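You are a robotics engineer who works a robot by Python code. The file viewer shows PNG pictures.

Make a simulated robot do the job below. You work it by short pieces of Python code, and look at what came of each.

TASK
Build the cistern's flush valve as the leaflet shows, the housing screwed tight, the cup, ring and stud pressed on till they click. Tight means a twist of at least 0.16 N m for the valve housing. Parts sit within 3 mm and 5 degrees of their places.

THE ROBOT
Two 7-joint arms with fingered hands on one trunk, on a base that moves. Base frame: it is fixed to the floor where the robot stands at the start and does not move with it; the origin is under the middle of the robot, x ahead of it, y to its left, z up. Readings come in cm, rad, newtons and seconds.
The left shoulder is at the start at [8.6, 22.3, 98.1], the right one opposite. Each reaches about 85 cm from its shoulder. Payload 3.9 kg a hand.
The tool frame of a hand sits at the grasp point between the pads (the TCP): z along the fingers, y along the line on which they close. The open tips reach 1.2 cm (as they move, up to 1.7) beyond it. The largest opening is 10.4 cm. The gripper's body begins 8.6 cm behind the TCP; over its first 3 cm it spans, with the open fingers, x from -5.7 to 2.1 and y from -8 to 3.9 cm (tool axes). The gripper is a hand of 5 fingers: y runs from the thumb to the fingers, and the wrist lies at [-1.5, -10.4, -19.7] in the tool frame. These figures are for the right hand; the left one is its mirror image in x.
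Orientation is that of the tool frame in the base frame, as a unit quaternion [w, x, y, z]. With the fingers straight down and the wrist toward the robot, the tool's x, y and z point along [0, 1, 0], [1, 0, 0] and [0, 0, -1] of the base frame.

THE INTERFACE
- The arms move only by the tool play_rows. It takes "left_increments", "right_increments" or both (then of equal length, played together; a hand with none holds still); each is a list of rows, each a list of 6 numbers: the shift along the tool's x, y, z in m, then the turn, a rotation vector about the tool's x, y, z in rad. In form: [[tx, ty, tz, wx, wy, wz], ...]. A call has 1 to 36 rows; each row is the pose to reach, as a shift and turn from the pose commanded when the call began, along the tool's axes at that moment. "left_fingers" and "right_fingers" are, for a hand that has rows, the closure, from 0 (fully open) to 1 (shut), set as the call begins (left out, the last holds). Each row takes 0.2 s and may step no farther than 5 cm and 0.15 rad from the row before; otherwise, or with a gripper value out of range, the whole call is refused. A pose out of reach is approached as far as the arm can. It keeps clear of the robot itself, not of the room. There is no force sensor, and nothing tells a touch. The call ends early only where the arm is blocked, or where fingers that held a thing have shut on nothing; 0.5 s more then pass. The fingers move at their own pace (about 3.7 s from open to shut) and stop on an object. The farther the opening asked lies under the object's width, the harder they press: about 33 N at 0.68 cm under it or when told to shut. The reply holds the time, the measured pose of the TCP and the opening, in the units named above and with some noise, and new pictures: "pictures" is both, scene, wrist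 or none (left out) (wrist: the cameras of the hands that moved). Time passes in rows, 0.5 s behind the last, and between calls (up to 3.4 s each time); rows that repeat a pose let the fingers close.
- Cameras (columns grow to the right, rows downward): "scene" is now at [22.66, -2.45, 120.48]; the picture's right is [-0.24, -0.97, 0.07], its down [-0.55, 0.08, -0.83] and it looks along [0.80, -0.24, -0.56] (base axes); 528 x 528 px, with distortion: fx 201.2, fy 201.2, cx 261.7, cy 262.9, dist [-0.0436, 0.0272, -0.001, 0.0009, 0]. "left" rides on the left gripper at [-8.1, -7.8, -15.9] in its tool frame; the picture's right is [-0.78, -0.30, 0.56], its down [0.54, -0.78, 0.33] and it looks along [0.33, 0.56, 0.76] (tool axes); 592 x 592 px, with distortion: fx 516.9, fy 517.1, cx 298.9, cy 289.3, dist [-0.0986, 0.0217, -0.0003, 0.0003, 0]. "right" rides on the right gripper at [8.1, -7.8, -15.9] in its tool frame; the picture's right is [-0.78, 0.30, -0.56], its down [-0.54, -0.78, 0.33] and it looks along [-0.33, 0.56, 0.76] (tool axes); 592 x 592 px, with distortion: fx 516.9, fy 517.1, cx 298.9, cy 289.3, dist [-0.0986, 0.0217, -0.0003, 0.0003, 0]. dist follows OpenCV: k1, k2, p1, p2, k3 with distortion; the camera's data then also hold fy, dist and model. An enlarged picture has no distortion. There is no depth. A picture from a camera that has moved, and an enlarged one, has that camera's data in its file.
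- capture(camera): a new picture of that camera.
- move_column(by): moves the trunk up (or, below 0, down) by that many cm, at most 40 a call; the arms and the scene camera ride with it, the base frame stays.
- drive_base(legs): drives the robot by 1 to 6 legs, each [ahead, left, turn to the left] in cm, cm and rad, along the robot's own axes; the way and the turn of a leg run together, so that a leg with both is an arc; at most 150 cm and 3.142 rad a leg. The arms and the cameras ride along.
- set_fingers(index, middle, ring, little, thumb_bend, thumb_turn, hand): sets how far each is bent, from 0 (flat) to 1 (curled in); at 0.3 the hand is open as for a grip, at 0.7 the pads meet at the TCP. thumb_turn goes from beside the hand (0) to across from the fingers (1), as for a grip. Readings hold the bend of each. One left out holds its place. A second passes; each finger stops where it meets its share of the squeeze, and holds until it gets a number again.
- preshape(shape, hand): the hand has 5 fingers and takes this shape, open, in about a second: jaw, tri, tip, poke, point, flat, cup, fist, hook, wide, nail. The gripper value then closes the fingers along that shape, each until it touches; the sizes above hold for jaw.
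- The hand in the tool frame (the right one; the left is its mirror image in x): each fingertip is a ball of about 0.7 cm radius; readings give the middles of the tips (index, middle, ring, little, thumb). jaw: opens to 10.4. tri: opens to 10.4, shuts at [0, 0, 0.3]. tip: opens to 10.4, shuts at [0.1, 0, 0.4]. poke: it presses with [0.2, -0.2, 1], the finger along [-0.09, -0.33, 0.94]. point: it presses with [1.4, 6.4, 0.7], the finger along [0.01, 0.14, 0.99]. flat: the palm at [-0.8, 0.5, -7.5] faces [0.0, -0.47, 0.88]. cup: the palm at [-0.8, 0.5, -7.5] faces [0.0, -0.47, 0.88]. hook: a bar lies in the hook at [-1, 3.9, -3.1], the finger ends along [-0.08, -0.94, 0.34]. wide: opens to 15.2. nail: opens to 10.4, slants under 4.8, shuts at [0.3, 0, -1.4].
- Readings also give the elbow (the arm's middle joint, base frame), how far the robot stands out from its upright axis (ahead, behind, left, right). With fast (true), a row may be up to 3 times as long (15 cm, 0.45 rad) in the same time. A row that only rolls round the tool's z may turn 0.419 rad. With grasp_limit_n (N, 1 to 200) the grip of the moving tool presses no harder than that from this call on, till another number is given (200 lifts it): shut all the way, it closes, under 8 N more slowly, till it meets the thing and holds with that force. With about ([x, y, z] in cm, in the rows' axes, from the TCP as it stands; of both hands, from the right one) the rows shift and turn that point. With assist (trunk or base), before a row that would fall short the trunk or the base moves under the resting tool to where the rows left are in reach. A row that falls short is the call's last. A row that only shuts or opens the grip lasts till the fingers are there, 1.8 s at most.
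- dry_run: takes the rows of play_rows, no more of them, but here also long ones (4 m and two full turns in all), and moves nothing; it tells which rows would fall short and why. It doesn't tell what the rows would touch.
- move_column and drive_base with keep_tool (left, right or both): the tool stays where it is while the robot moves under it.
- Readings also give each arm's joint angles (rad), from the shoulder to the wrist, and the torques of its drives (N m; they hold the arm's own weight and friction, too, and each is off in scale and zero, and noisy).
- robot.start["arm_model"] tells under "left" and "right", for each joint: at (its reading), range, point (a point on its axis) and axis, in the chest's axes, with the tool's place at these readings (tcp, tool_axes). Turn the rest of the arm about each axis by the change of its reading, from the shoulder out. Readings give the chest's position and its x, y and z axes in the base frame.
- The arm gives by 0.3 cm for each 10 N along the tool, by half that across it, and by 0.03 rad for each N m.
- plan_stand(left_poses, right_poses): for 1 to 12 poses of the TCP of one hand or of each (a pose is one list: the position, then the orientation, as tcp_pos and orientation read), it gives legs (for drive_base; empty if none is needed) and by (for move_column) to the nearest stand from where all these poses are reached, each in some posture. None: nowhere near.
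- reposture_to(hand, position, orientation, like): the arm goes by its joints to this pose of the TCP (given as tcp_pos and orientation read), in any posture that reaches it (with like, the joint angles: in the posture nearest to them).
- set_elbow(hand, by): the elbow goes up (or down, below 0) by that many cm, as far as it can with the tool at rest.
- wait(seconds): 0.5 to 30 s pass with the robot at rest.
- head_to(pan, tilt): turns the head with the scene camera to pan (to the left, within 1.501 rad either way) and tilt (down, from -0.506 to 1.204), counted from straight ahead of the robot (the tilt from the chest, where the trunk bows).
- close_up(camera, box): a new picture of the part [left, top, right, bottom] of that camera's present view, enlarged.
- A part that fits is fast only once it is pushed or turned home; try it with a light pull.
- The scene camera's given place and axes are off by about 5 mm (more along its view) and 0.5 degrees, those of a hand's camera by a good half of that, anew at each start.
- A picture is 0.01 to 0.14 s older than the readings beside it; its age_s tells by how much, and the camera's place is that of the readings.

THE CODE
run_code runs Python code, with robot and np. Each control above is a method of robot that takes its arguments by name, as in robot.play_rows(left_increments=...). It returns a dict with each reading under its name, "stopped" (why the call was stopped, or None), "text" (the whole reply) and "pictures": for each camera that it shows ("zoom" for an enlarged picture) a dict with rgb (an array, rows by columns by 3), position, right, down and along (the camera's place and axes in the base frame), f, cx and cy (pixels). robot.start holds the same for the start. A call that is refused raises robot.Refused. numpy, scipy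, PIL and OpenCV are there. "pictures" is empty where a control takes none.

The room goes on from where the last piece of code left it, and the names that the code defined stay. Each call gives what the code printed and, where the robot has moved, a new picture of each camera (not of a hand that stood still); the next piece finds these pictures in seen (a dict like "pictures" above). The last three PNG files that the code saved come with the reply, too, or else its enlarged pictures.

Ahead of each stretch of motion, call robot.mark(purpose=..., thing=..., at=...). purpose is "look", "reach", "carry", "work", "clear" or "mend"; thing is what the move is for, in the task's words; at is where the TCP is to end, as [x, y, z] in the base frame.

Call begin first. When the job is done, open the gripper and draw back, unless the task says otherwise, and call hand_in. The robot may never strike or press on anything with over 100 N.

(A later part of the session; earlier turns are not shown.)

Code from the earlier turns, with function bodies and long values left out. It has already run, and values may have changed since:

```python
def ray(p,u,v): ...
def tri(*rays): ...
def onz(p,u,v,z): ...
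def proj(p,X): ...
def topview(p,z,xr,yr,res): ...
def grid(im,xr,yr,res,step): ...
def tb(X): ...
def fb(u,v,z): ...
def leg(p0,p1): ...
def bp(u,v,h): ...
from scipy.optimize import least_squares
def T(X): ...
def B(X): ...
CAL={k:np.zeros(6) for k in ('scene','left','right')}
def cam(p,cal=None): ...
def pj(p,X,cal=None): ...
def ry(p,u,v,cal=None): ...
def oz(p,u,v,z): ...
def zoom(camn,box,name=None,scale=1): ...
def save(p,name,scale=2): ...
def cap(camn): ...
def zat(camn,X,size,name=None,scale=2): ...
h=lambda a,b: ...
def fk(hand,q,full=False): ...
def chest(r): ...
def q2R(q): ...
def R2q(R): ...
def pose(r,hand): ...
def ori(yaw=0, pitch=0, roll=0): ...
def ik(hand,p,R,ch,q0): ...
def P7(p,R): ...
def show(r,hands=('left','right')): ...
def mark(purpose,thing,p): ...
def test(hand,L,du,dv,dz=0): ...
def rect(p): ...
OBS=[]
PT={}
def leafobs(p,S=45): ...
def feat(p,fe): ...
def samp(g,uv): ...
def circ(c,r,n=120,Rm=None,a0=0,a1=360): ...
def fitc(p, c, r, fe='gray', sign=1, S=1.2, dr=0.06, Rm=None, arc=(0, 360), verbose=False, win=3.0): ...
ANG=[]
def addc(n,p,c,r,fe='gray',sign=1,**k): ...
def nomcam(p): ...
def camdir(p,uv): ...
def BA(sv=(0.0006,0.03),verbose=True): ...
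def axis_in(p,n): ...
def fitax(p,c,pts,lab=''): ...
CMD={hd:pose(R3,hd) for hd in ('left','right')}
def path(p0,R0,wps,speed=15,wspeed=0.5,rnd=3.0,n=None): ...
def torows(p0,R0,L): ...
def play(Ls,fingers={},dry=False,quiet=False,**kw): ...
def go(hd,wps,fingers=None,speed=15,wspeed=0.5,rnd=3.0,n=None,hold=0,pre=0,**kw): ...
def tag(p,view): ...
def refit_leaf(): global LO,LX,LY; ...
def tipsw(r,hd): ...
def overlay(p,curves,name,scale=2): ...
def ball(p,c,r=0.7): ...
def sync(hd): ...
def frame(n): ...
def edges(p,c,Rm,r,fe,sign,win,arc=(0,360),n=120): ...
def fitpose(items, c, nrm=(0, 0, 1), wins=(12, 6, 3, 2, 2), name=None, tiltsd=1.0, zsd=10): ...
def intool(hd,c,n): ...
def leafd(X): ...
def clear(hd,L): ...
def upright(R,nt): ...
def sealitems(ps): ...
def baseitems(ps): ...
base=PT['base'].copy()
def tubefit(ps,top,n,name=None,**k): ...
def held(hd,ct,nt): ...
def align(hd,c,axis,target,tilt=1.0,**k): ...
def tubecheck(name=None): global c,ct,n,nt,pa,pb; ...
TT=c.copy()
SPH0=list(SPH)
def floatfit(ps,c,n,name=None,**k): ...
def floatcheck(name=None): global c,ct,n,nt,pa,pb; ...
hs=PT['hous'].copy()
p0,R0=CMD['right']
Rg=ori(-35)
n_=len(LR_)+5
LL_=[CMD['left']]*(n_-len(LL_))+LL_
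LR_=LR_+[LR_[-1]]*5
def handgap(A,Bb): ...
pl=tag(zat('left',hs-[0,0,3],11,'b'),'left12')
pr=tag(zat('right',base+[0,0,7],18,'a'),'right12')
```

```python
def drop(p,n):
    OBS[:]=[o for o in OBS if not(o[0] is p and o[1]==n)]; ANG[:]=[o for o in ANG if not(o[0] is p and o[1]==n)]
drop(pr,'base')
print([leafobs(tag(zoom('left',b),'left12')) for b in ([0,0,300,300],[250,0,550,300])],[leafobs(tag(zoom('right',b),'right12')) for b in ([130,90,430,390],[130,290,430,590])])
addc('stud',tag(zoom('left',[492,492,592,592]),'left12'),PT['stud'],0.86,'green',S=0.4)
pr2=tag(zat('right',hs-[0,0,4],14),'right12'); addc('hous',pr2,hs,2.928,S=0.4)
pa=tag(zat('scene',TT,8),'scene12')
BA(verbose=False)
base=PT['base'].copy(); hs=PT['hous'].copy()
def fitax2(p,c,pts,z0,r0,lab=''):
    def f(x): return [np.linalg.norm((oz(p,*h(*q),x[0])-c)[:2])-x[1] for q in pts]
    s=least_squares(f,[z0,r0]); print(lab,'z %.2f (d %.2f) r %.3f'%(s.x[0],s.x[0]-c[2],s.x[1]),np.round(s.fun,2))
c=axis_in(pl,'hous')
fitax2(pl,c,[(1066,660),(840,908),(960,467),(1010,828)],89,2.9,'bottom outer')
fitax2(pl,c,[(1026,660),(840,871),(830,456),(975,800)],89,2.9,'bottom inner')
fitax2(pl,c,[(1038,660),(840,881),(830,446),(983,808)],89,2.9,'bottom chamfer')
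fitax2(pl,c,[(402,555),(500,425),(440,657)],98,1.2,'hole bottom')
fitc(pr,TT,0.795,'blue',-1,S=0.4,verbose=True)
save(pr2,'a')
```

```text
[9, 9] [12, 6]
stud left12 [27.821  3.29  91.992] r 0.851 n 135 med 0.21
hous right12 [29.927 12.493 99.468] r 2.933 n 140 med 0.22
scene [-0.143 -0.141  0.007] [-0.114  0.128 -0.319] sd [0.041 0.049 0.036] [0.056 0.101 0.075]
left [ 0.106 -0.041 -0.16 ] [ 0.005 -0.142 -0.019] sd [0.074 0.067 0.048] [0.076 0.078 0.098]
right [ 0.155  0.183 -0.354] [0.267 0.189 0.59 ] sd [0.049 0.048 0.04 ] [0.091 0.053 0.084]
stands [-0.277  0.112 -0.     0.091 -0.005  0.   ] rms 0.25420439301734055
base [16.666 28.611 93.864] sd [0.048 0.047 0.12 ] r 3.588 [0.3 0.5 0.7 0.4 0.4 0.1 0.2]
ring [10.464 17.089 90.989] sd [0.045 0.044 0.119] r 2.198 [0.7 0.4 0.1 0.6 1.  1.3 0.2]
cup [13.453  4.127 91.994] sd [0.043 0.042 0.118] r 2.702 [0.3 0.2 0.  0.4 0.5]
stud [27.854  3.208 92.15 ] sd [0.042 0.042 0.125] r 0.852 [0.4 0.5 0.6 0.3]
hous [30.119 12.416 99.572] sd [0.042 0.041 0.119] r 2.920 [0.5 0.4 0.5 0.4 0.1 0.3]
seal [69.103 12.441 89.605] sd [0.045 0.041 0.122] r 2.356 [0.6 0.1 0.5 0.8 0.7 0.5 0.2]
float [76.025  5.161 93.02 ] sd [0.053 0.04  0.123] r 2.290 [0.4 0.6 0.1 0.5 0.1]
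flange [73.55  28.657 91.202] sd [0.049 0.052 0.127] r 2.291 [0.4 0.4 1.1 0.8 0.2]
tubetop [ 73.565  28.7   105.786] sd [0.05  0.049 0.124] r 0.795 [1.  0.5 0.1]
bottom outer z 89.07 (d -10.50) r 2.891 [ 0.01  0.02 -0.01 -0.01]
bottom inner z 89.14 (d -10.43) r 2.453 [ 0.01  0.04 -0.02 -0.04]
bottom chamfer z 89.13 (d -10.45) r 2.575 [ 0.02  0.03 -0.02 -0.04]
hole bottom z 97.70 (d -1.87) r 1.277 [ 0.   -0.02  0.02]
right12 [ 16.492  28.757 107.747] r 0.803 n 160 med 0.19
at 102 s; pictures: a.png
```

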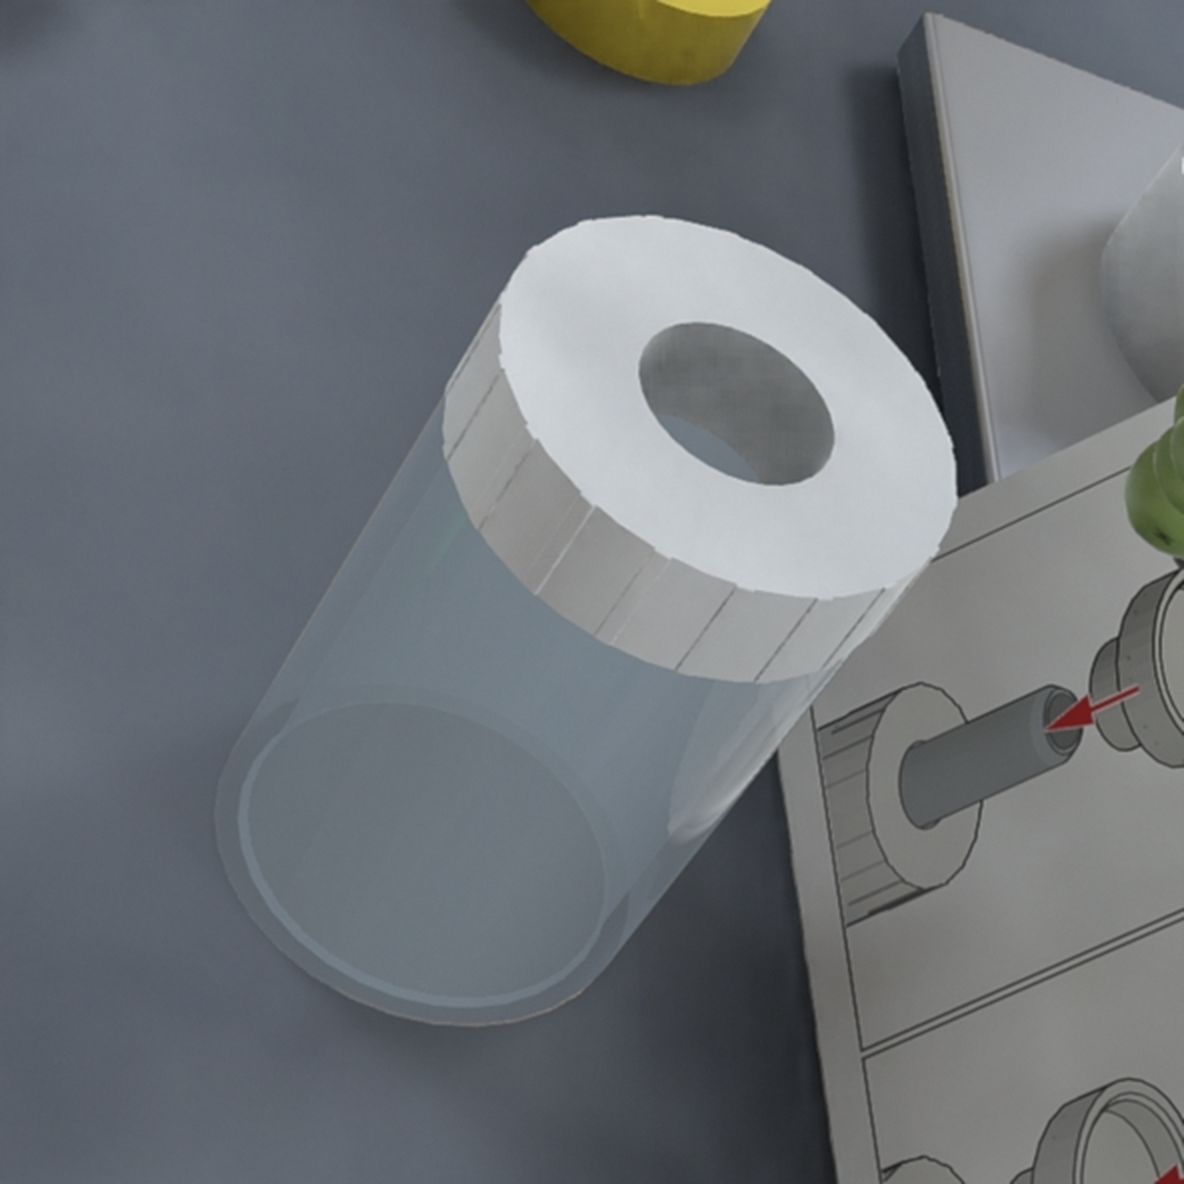

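```python
sync('left'); g=hs+[0,0,-0.6]-Rg@np.array([0,-0.05,0])
r=go('left',[(g,Rg)],fingers=0.3,speed=6,quiet=True); print(pose(r,'left')[0]-g)
r=play({'left':[CMD['left']]},{'left':1.0},grasp_limit_n=12)
ct,nt=intool('left',hs,np.array([0,0,1.]))
mark('carry','valve housing onto the base',np.r_[base[:2],103])
p0,R0=CMD['left']; r=go('left',[(p0+[0,0,4],R0)],speed=8)
def housitems(p,bot=True): return [(p,0,2.92,'gray',1,'all'),(p,0,1.245,'gray',-1,'all'),(p,-1.8,2.92,'br',-1,'near')]+([(p,-10.4,2.9,'gray',0,'near')] if bot else [])
c,n=held('left',ct,nt); pl=zat('left',c-n*3,11); pr=zat('right',c-n*4,14); pa=zat('scene',c-n*5,14)
c,n=fitpose(housitems(pl)+housitems(pr)+housitems(pa),c,n,name='bac'); intool('left',c,n)
```

```text
[-0.034 -0.043  0.298]
t 105.3 stopped None {"left joints allow a turn about the tool's z of": [2.443, -2.094]}
left [30.099 12.431 99.3  ] ypr [-35.01   0.17   0.48] w 4.95 tri bend [0.51, 0.51, 0.99, 1.0, 0.5, 1.0]
  tips [[-0.93, 3.15, 0.43], [0.89, 3.09, 0.36], [2.53, -0.74, -6.07], [3.62, -0.79, -6.61], [0.01, -3.55, 0.3]]
  q [1.445, 0.213, -1.44, 1.787, 0.925, -1.309, 0.953] tau [15.4, 0.53, 6.39, -0.19, -0.53, 0.23, -0.02] elbow [ -7.177   1.417 115.47 ]
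chest [ 21.339 -33.92  119.98 ] [-0.395  0.918 -0.024] trunk [-31.4, 7.8] base [ 20.793 -31.785] 1.977
  meas-cmd [-0.049 -0.026  0.328] [ 0.42   0.294 -0.012]
in tool [-0.022  0.    -0.272] [ 0.008  0.003 -1.   ]
t 106.7 stopped None {"left joints allow a turn about the tool's z of": [2.443, -2.094]}
left [ 30.188  12.331 103.27 ] ypr [-35.01   0.17   0.48] w 4.9 tri bend [0.51, 0.51, 1.0, 1.0, 0.51, 1.0]
  tips [[-0.93, 3.15, 0.43], [0.89, 3.09, 0.36], [2.47, -0.38, -6.58], [3.75, -0.57, -7.12], [0.01, -3.55, 0.3]]
  q [1.506, 0.204, -1.379, 1.784, 1.002, -1.365, 0.93] tau [15.73, -0.15, 6.36, -0.33, -0.63, 0.37, -0.11] elbow [ -7.121   1.718 117.5  ]
chest [ 21.326 -33.926 119.98 ] [-0.395  0.918 -0.024] trunk [-31.4, 7.8] base [ 20.793 -31.785] 1.977
  meas-cmd [ 0.041 -0.127  0.298] [ 0.42   0.294 -0.012]
fit [ 30.195  12.312 103.672] tilt deg [0.818 0.288] ['13/26', '14/24', '0/2', '49/50', '88/111', '116/120', '44/46', '7/16', '54/71', '60/65', '26/26', '4/22']
in tool [-0.013 -0.011 -0.402] [-0.     0.015 -1.   ]
at 107 s; pictures: scene, left, b.png, a.png, c.png
```

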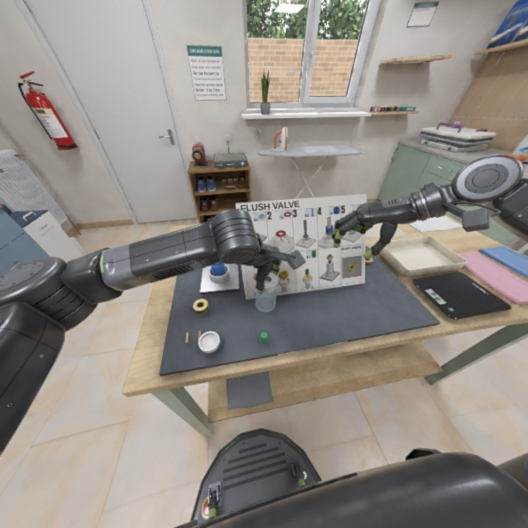

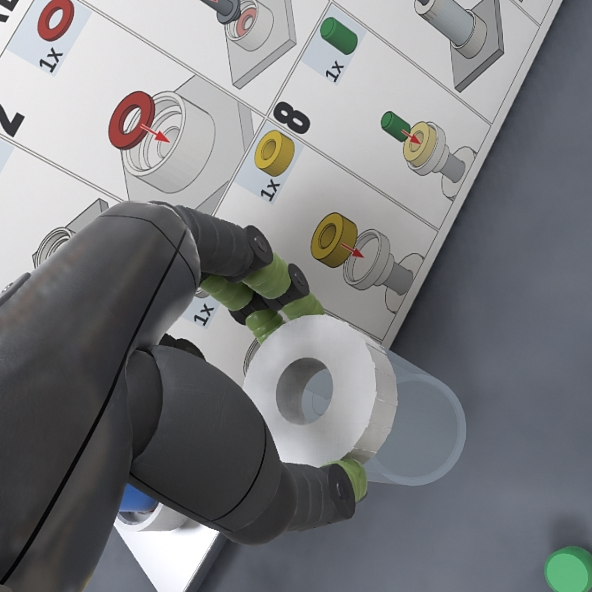

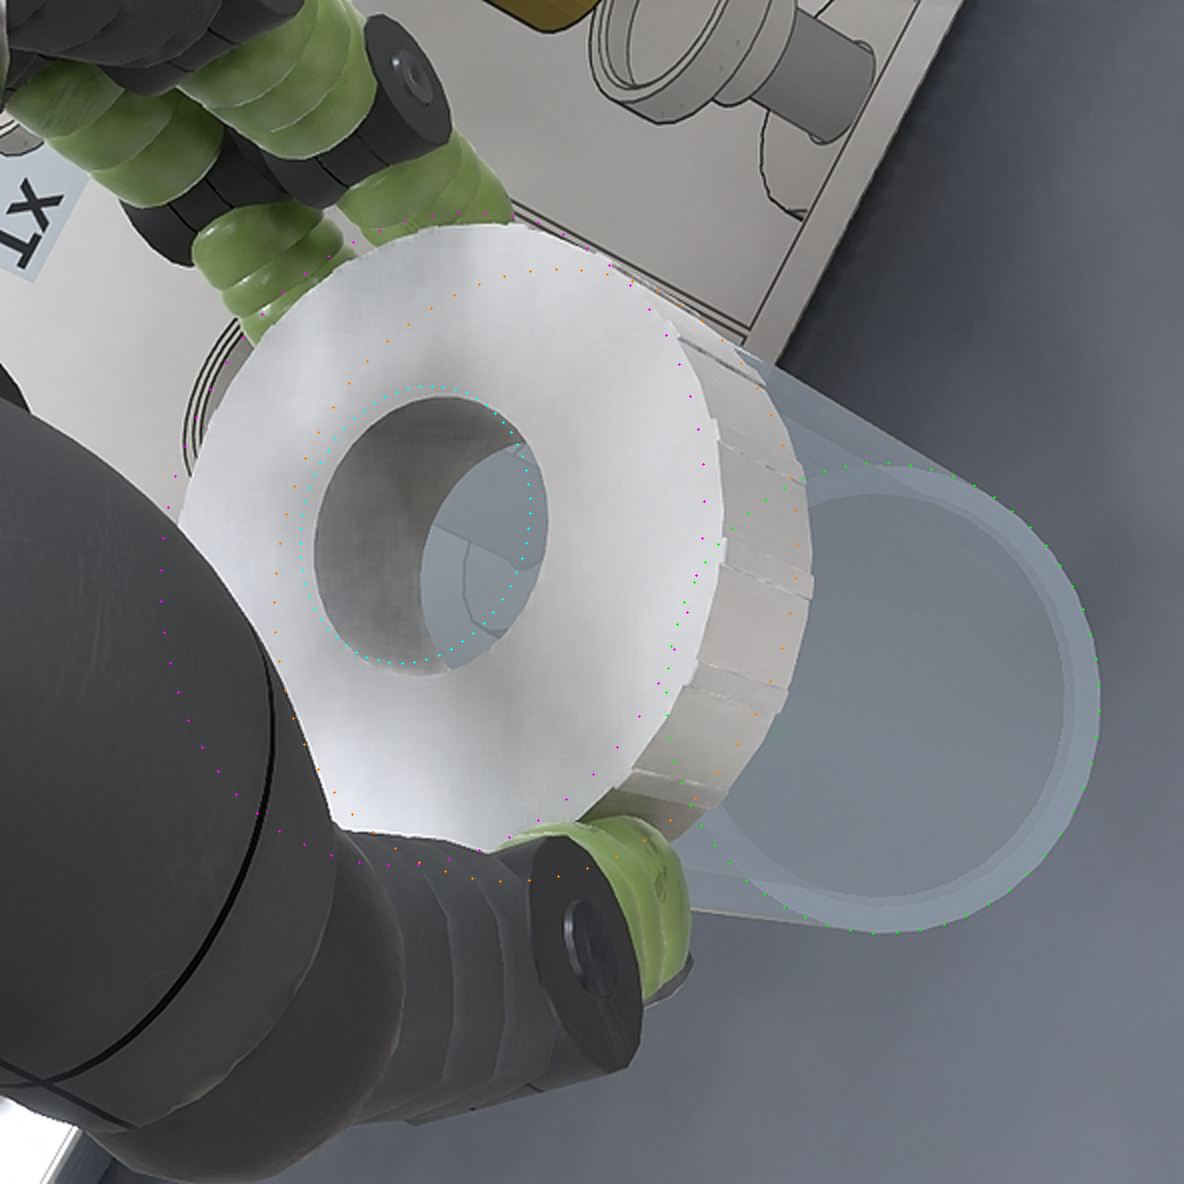

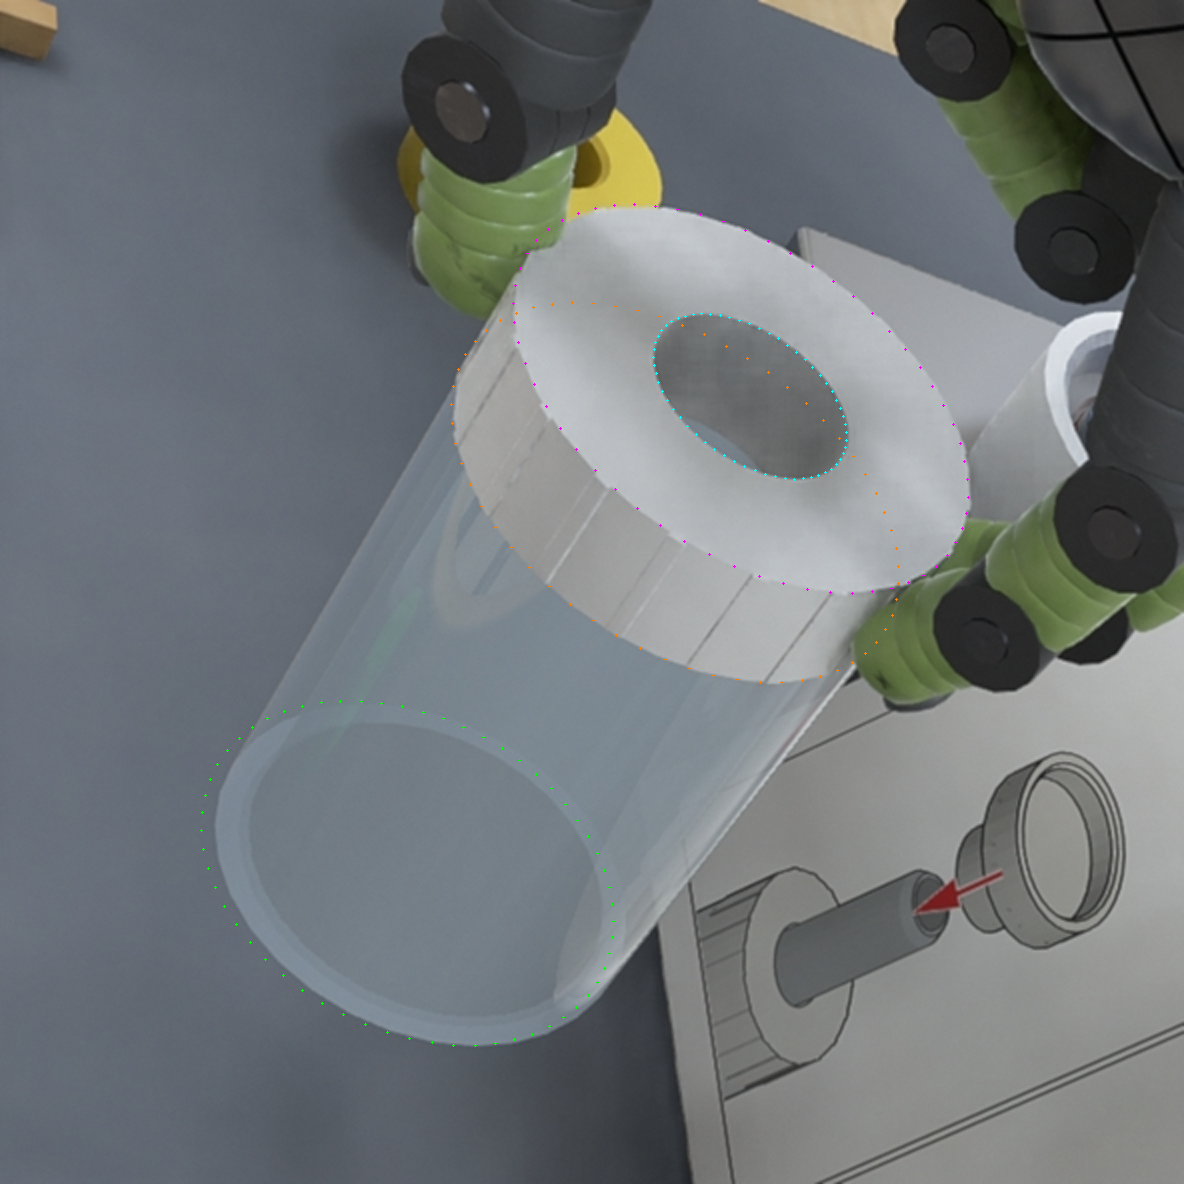

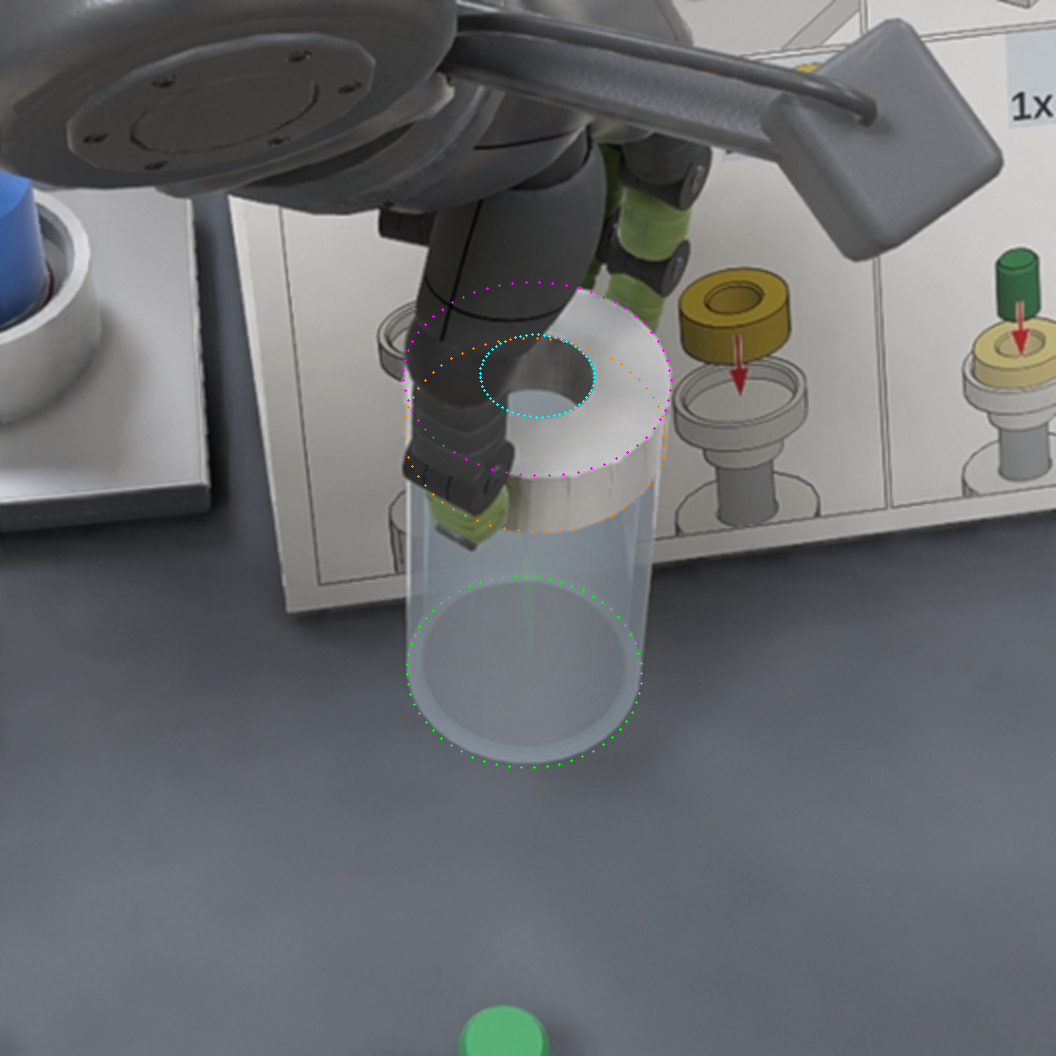

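```python
c,n=fitpose(housitems(pr)+housitems(pa),*held('left',ct,nt),wins=(16,10,6,3,2)); ct,nt=intool('left',c,n)
SH={k:np.zeros(3) for k in CAL}
_cam0=cam
def cam(p,cal=None):
    o,R=_cam0(p,cal); return (o+p['shift'] if 'shift' in p and cal is None else o),R
TT=np.r_[base[:2]+[0.02,-0.02],107.85]
sync('left')
Ra=upright(ori(-10),nt); Rb=upright(ori(35),nt)
wps=[([29.5,12.5,114],ori(-30)),([20,19,120.5],ori(-18)),(np.r_[TT[:2],121]-Ra@ct,Ra),(np.r_[TT[:2],118.5]-Ra@ct,Ra),(np.r_[TT[:2],110.6]-Rb@ct,Rb)]
L=path(*CMD['left'],wps,speed=14,rnd=1.8); clear('left',L); print(len(L),min(leafd(p+R@(ct-nt*s))-2.9 for p,R in L for s in (0,3,5,7,10.4)))
for p,R in L[-18:-8]: print(p+R@(ct-10.4*nt)-TT)
print(handgap([CMD['right']]*len(L),L)); play({'left':L},dry=True)
```

```text
fit [ 30.183  12.324 103.664] tilt deg [ 0.847 -0.687] ['106/115', '120/120', '45/46', '50/50', '61/71', '62/64', '26/26', '50/50']
in tool [ 0.004 -0.008 -0.394] [-0.011  0.002 -1.   ]
leaflet clearance (cm,row,sphere) (np.float64(5.5), 27, 8)
28 3.603941044231673
[  4.586 -10.526   1.695]
[ 3.143 -9.005  2.53 ]
[ 2.28  -6.833  2.674]
[ 1.517 -4.547  2.7  ]
[ 0.754 -2.261  2.725]
[ 0.14  -0.421  2.272]
[-0.    -0.     0.578]
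[-0.    -0.    -0.602]
[-0.    -0.    -1.472]
[-0.    -0.001 -2.342]
(np.float64(10.3), 3)
28 every row is in reach
left fingertips at the last pose, as now bent (base frame): [[72.1, 3.9, 109.7], [71.1, 2.4, 109.6], [73.1, -0.9, 116.6], [72.6, -2.0, 117.1], [77.1, -0.4, 109.8]]
at 107 s; pictures: scene
```

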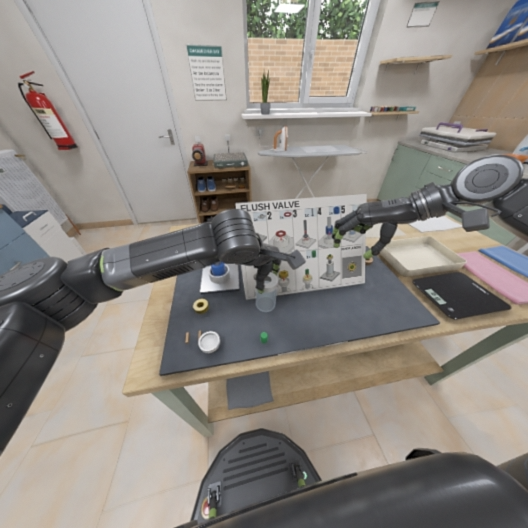

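```python
r=go('left',wps[:3]+[(np.r_[TT[:2],119.3]-Ra@ct,Ra)],speed=14,rnd=1.8)
def register(camn,verbose=True):
    p=zat(camn,base,9)
    it=[(p,0,3.588,'gray',1,'all'),(p,0,3.165,'gray',-1,'all')]
    cb,_=fitpose(it,base,tiltsd=1e-5,zsd=1e-4,wins=(10,5,3,2)); 
    d=base-cam(p)[0]; d/=np.linalg.norm(d); s=base-cb; SH[camn]=s-d*(s@d); return p
def zs(camn,X,size):
    p=zat(camn,X,size); p['shift']=SH[camn].copy(); return p
def houscheck(name=None,bot=True):
    global c,n,ct,nt,pa,pr,pl
    for k in ('scene','right','left'): register(k)
    print(SH)
    c,n=held('left',ct,nt); pl=zs('left',c-n*3,11); pr=zs('right',c-n*4,14); pa=zs('scene',c-n*5,14)
    fitpose(housitems(pl,bot),c,n,wins=(16,10,6,3,2),zsd=0.003)
    c,n=fitpose(housitems(pr,bot)+housitems(pa,bot),c,n,wins=(16,10,6,3,2),name=name); ct,nt=intool('left',c,n)
    print('cap underside',c-1.8*n-TT,'bottom',c-10.4*n-base)
houscheck('ba')
for p in (pr,pa): fitc(p,TT,0.795,'blue',-1,S=0.4,verbose=True) if 30<pj(p,TT).min() and pj(p,TT).max()<500 else None
```

```text
t 111.0 stopped None {"left joints allow a turn about the tool's z of": [1.222, -1.222]}
left [ 16.576  28.545 118.68 ] ypr [-10.21   0.16  -0.71] w 4.91 tri bend [0.51, 0.52, 1.0, 1.0, 0.52, 1.0]
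  tips [[-0.93, 3.15, 0.43], [1.02, 3.09, 0.39], [2.47, -0.38, -6.58], [3.75, -0.57, -7.12], [0.02, -3.4, 0.29]]
  q [1.765, 0.248, -1.218, 1.192, 1.157, -1.499, 0.698] tau [18.98, 1.7, 5.43, -0.43, -0.49, 0.46, 0.09] elbow [ -8.496   0.867 126.02 ]
chest [ 21.176 -34.006 119.85 ] [-0.395  0.918 -0.025] trunk [-31.4, 7.8] base [ 20.793 -31.785] 1.977
  meas-cmd [-0.119 -0.052 -0.226] [ 0.042 -0.11  -0.208]
fit [16.717 28.641 93.864] tilt deg [-0. -0.] ['72/74', '88/93']
fit [16.676 28.697 93.864] tilt deg [-0.  0.] ['49/50', '49/53']
fit [16.73  28.653 93.864] tilt deg [-0.  0.] ['63/63', '94/95']
{'scene': array([-0.052, -0.017, -0.012]), 'left': array([-0.063, -0.043,  0.001]), 'right': array([-0.035, -0.066, -0.021])}
fit [ 16.623  28.496 119.074] tilt deg [0.078 0.319] ['50/55', '106/117', '17/21', '49/49']
fit [ 16.688  28.48  119.118] tilt deg [0.339 0.349] ['32/37', '39/39', '37/37', '40/40', '77/80', '67/68', '31/32', '46/47']
in tool [-0.127 -0.043 -0.437] [-0.017  0.01  -1.   ]
cap underside [-0.008 -0.122  9.468] bottom [-0.039 -0.194 14.854]
right [ 16.84  28.49 107.85] r 0.866 n 113 med 0.30
scene [ 16.678  28.551 107.85 ] r 0.849 n 130 med 0.24
at 111 s; pictures: scene, left, b.png, a.png
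```

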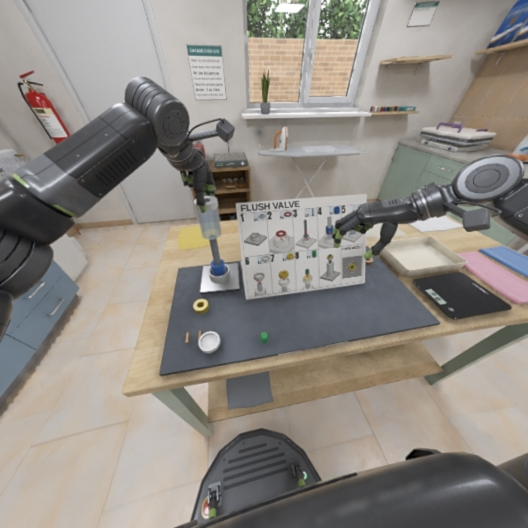

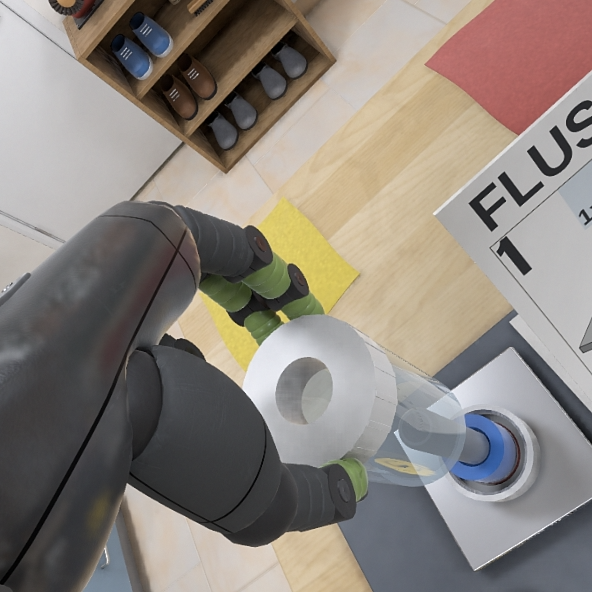

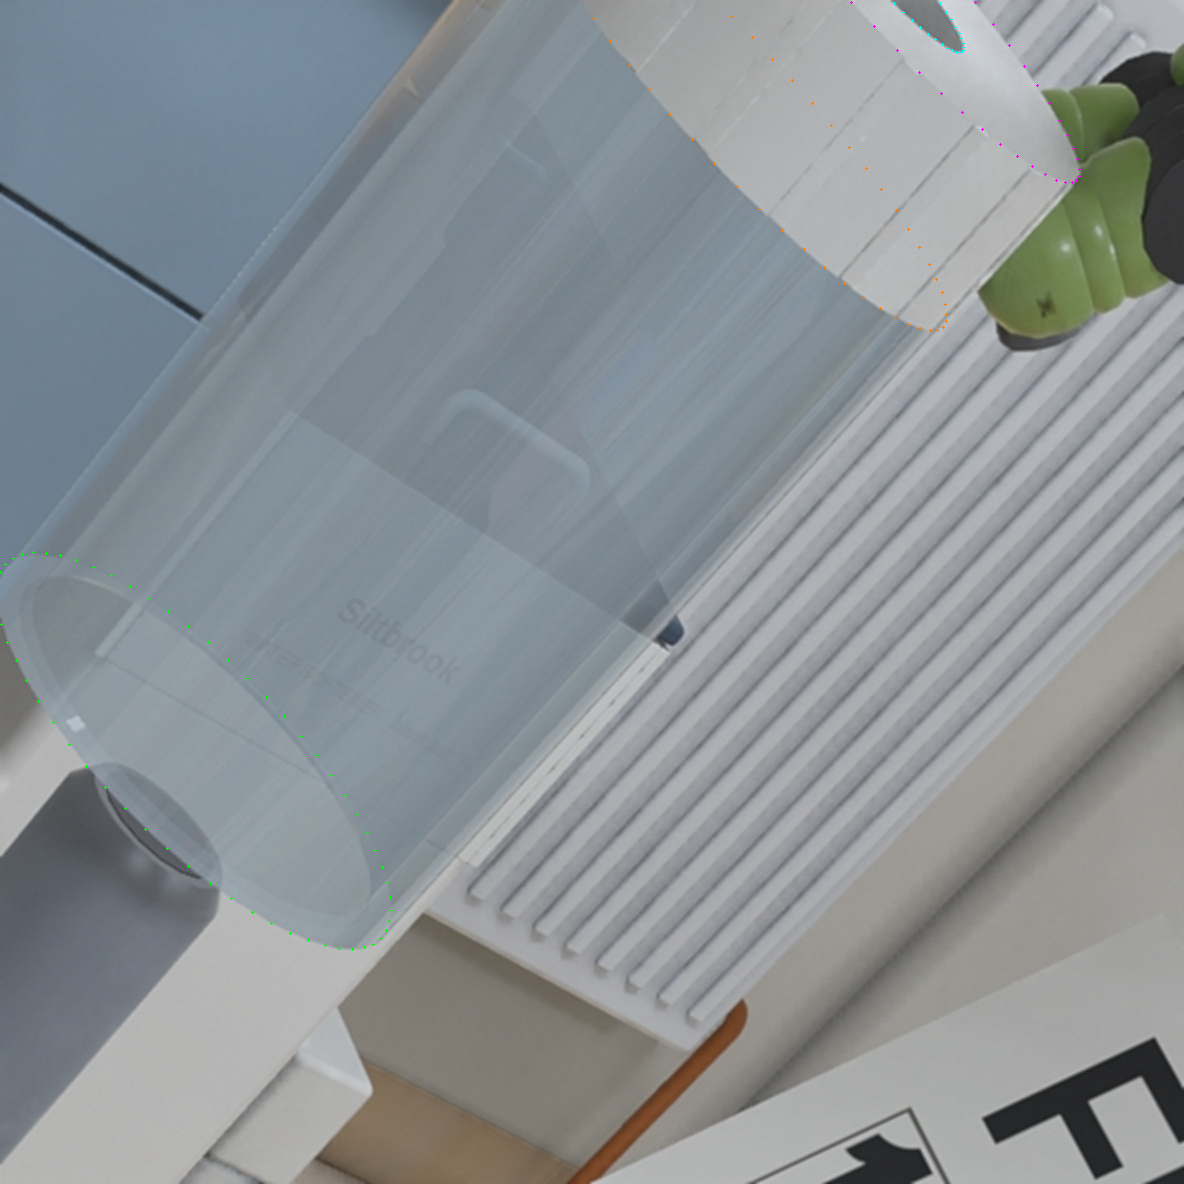

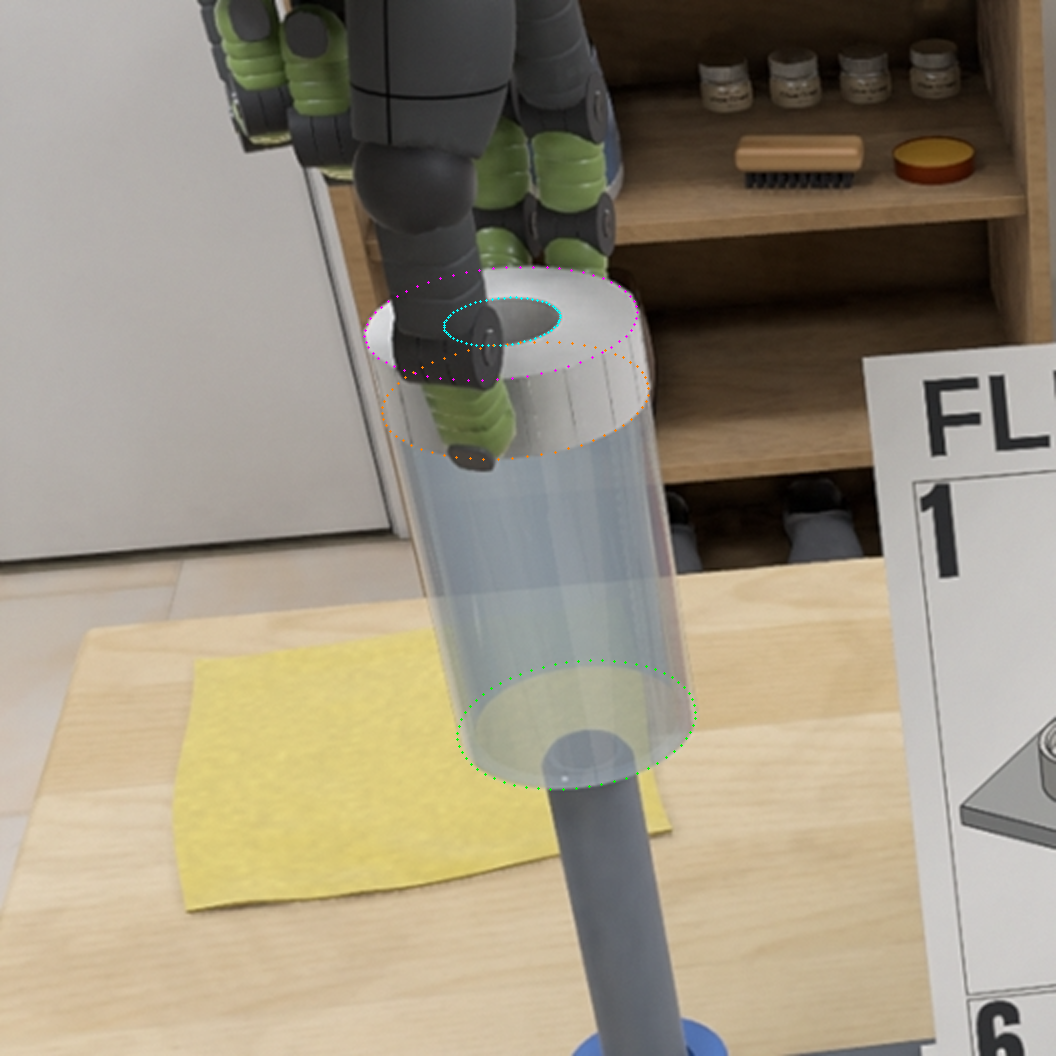

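```python
sync('left'); TT=np.array([16.68,28.58,107.85])
Rb=upright(ori(35),nt)
r=go('left',[(np.r_[TT[:2],110.3]-Rb@ct,Rb)],speed=6)
houscheck('ba')
```

```text
t 113.7 stopped None {"left joints allow a turn about the tool's z of": [2.269, -0.698]}
left [ 16.61   28.414 109.98 ] ypr [35.33  0.48 -1.04] w 4.9 tri bend [0.51, 0.52, 1.0, 1.0, 0.51, 1.0]
  tips [[-0.93, 3.15, 0.43], [1.02, 3.09, 0.39], [2.47, -0.38, -6.58], [3.75, -0.57, -7.12], [0.13, -3.53, 0.32]]
  q [1.689, 0.098, -1.384, 1.155, 0.909, -1.777, 1.518] tau [18.51, 1.82, 4.84, -0.43, -0.92, -0.09, 0.03] elbow [ -3.46    1.771 122.77 ]
chest [ 21.256 -33.887 119.68 ] [-0.395  0.918 -0.026] trunk [-31.4, 7.8] base [ 20.793 -31.785] 1.977
  meas-cmd [ 0.055 -0.137  0.119] [-0.033 -0.101  0.328]
fit [16.721 28.637 93.864] tilt deg [-0.  0.] ['77/84', '93/101']
fit [16.676 28.693 93.864] tilt deg [-0.  0.] ['49/51', '50/52']
fit [16.75  28.694 93.864] tilt deg [-0. -0.] ['82/91', '85/88']
{'scene': array([-0.057, -0.016, -0.01 ]), 'left': array([-0.076, -0.085,  0.021]), 'right': array([-0.034, -0.063, -0.019])}
fit [ 16.733  28.276 110.301] tilt deg [-0.138 -0.375] ['53/60', '120/120', '24/29', '46/48']
fit [ 16.783  28.38  110.306] tilt deg [ 0.053 -0.095] ['73/84', '67/67', '44/44', '17/17', '59/68', '98/98', '30/34', '49/50']
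in tool [-0.128 -0.125 -0.325] [-0.018  0.006 -1.   ]
cap underside [ 0.101 -0.197  0.656] bottom [ 0.107 -0.213  6.041]
at 114 s; pictures: scene, left, b.png, a.png
```

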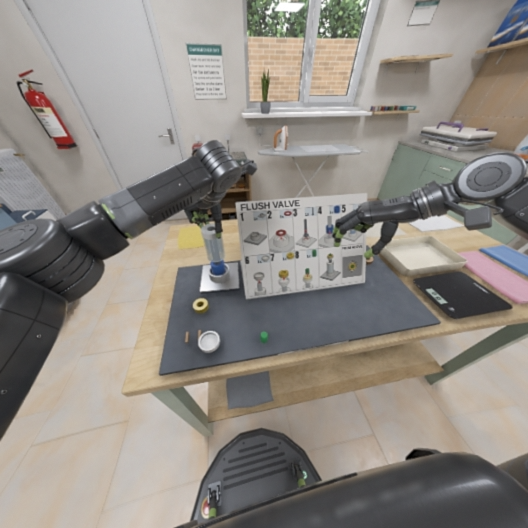

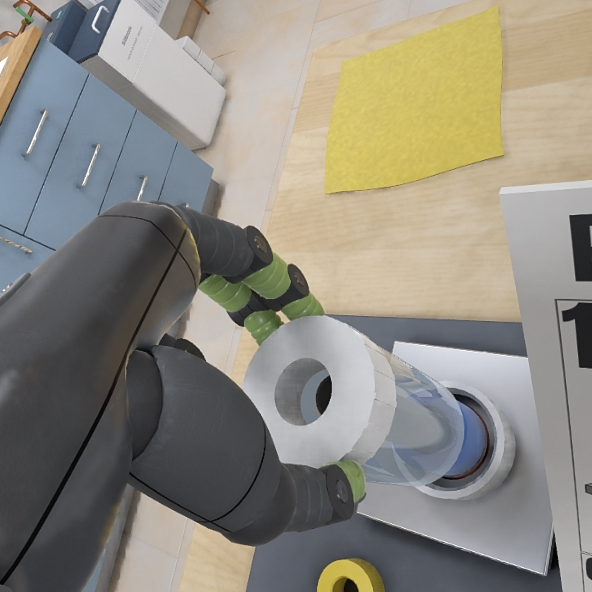

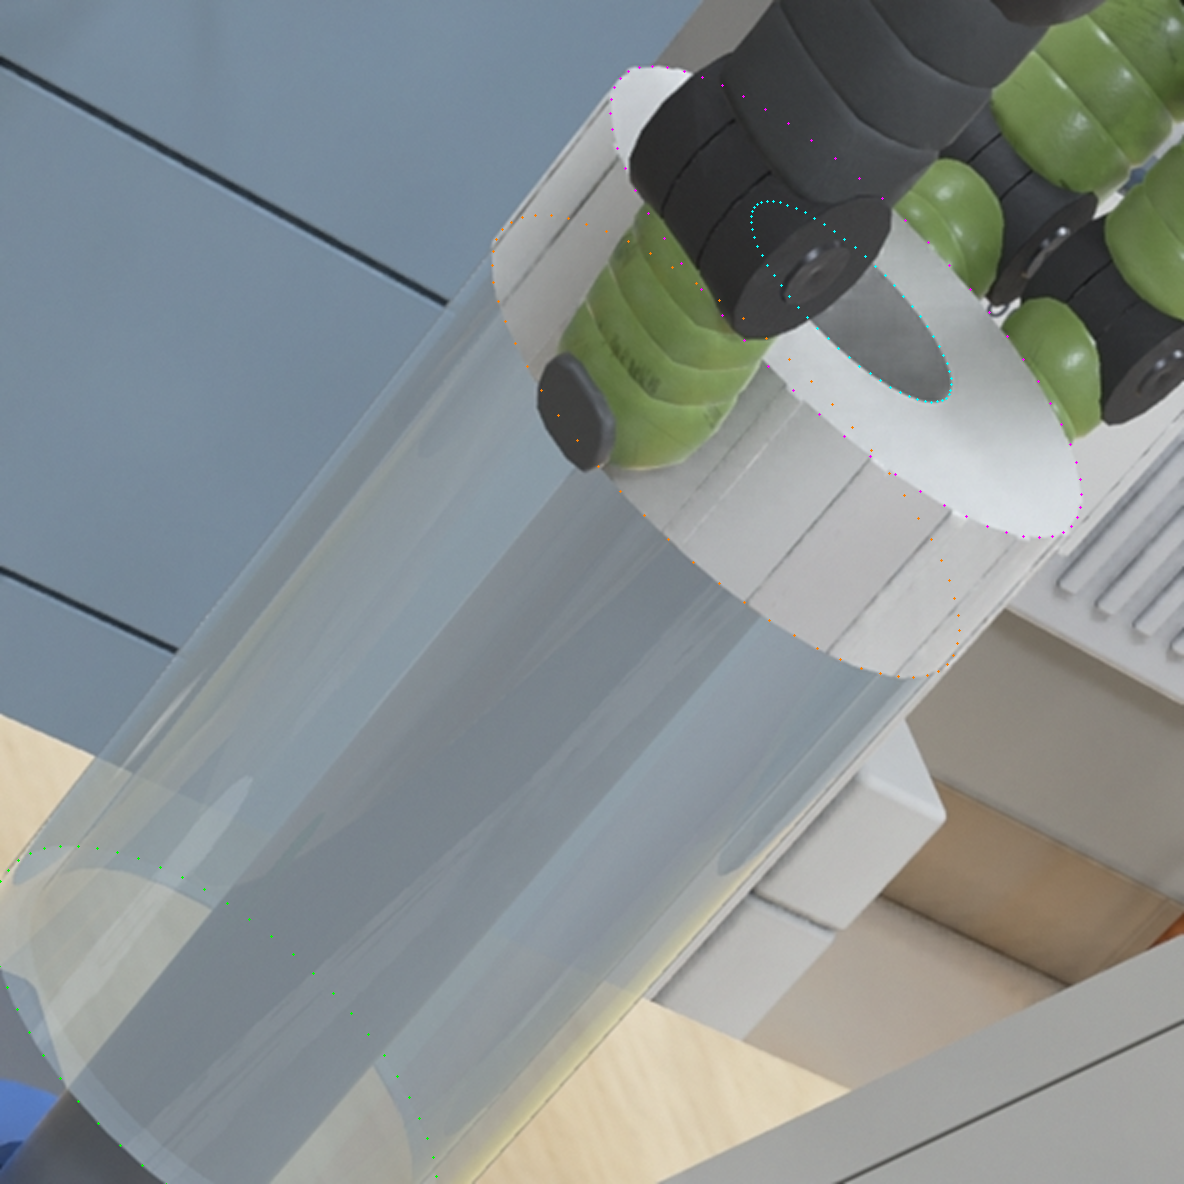

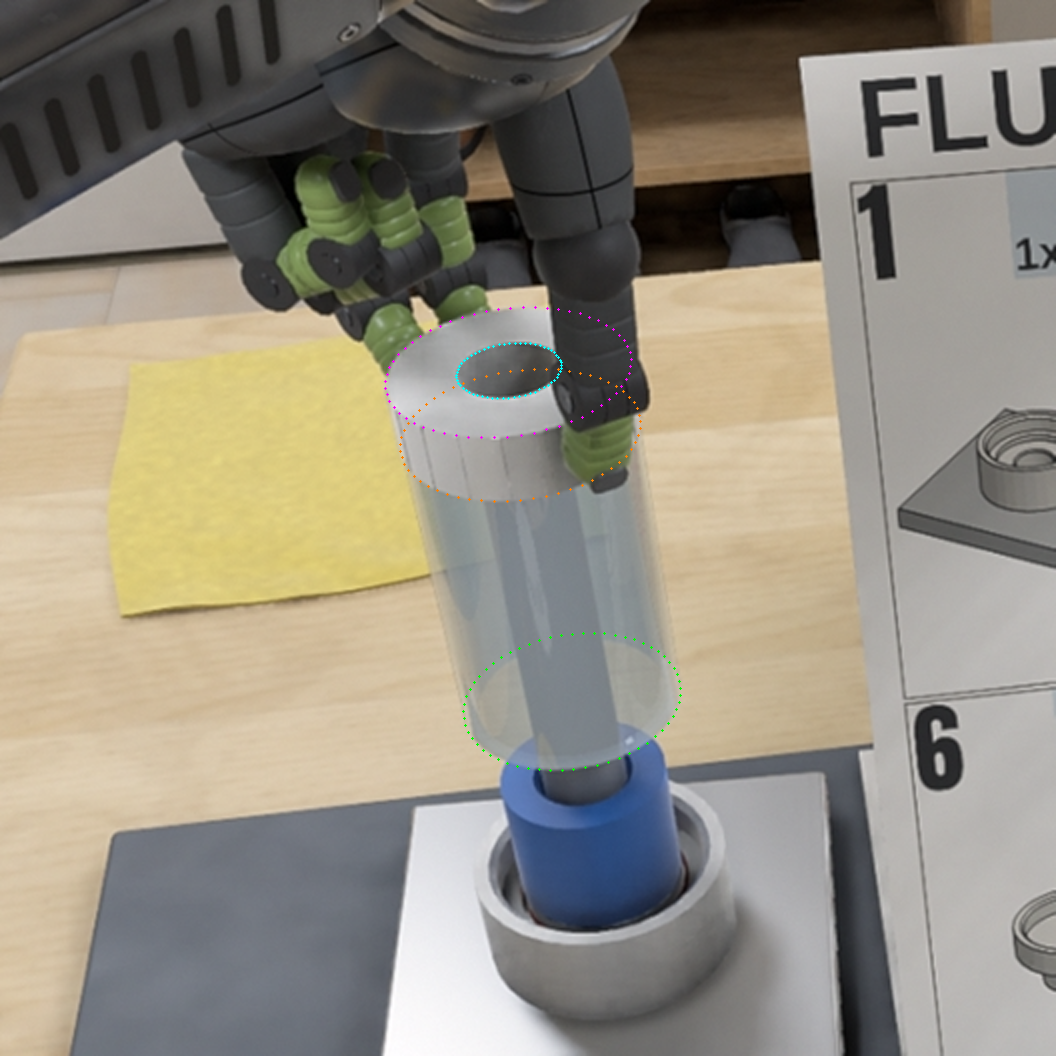

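```python
r=align('left',c-1.8*n,n,TT+[0.01,0.03,0.3],tilt=0,n=3)
p0,R0=CMD['left']; e=pose(r,'left')[0]-p0; e[2]=0
r=play({'left':[(p0-0.6*e+[0,0,-z],R0) for z in (0.15,0.5,1.0,1.6,2.0)]})
houscheck('ba')
```

```text
t 114.7 stopped None {"left joints allow a turn about the tool's z of": [2.269, -0.698]}
left [ 16.405  28.872 109.47 ] ypr [35.33  0.38 -0.99] w 4.9 tri bend [0.52, 0.51, 1.0, 1.0, 0.51, 1.0]
  tips [[-0.93, 3.15, 0.43], [0.85, 3.14, 0.41], [2.47, -0.38, -6.58], [3.75, -0.57, -7.12], [-0.02, -3.47, 0.3]]
  q [1.684, 0.098, -1.388, 1.14, 0.904, -1.765, 1.508] tau [18.71, 0.71, 4.92, -0.5, -0.96, 0.06, -0.05] elbow [ -3.571   1.87  122.93 ]
chest [ 21.243 -33.893 119.68 ] [-0.395  0.918 -0.026] trunk [-31.4, 7.8] base [ 20.793 -31.785] 1.977
  meas-cmd [-0.113  0.232 -0.154] [-0.114 -0.014 -0.001]
t 116.1 stopped None {"left joints allow a turn about the tool's z of": [2.269, -0.698]}
left [ 16.619  28.787 107.6  ] ypr [35.18  0.43 -0.89] w 4.9 tri bend [0.52, 0.52, 1.0, 1.0, 0.51, 1.0]
  tips [[-0.93, 3.15, 0.43], [0.85, 3.14, 0.41], [2.47, -0.38, -6.58], [3.75, -0.57, -7.12], [-0.08, -3.51, 0.27]]
  q [1.653, 0.103, -1.414, 1.162, 0.897, -1.744, 1.539] tau [19.36, 0.54, 5.03, -0.62, -0.79, 0.02, -0.03] elbow [ -3.469   1.991 122.19 ]
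chest [ 21.161 -33.989 119.83 ] [-0.395  0.918 -0.025] trunk [-31.4, 7.8] base [ 20.793 -31.785] 1.977
  meas-cmd [ 0.033  0.286 -0.024] [-0.127  0.102 -0.155]
fit [16.721 28.631 93.864] tilt deg [-0.  0.] ['72/74', '87/88']
fit [16.716 28.68  93.864] tilt deg [-0. -0.] ['49/51', '56/56']
fit [16.559 28.802 93.864] tilt deg [-0. -0.] ['73/78', '81/84']
{'scene': array([-0.056, -0.013, -0.007]), 'left': array([ 0.092, -0.189, -0.043]), 'right': array([-0.052, -0.067, -0.002])}
fit [ 16.724  28.51  107.963] tilt deg [-1.6   -1.566] ['54/60', '120/120', '25/32', '48/49']
fit [ 16.75   28.538 108.018] tilt deg [-1.554 -1.483] ['74/83', '65/68', '41/42', '28/28', '70/78', '90/101', '27/29', '41/46']
in tool [ 0.03  -0.276 -0.421] [ 0.022  0.002 -1.   ]
cap underside [ 0.118  0.004 -1.631] bottom [0.366 0.196 3.761]
at 116 s; pictures: scene, left, b.png, a.png
```

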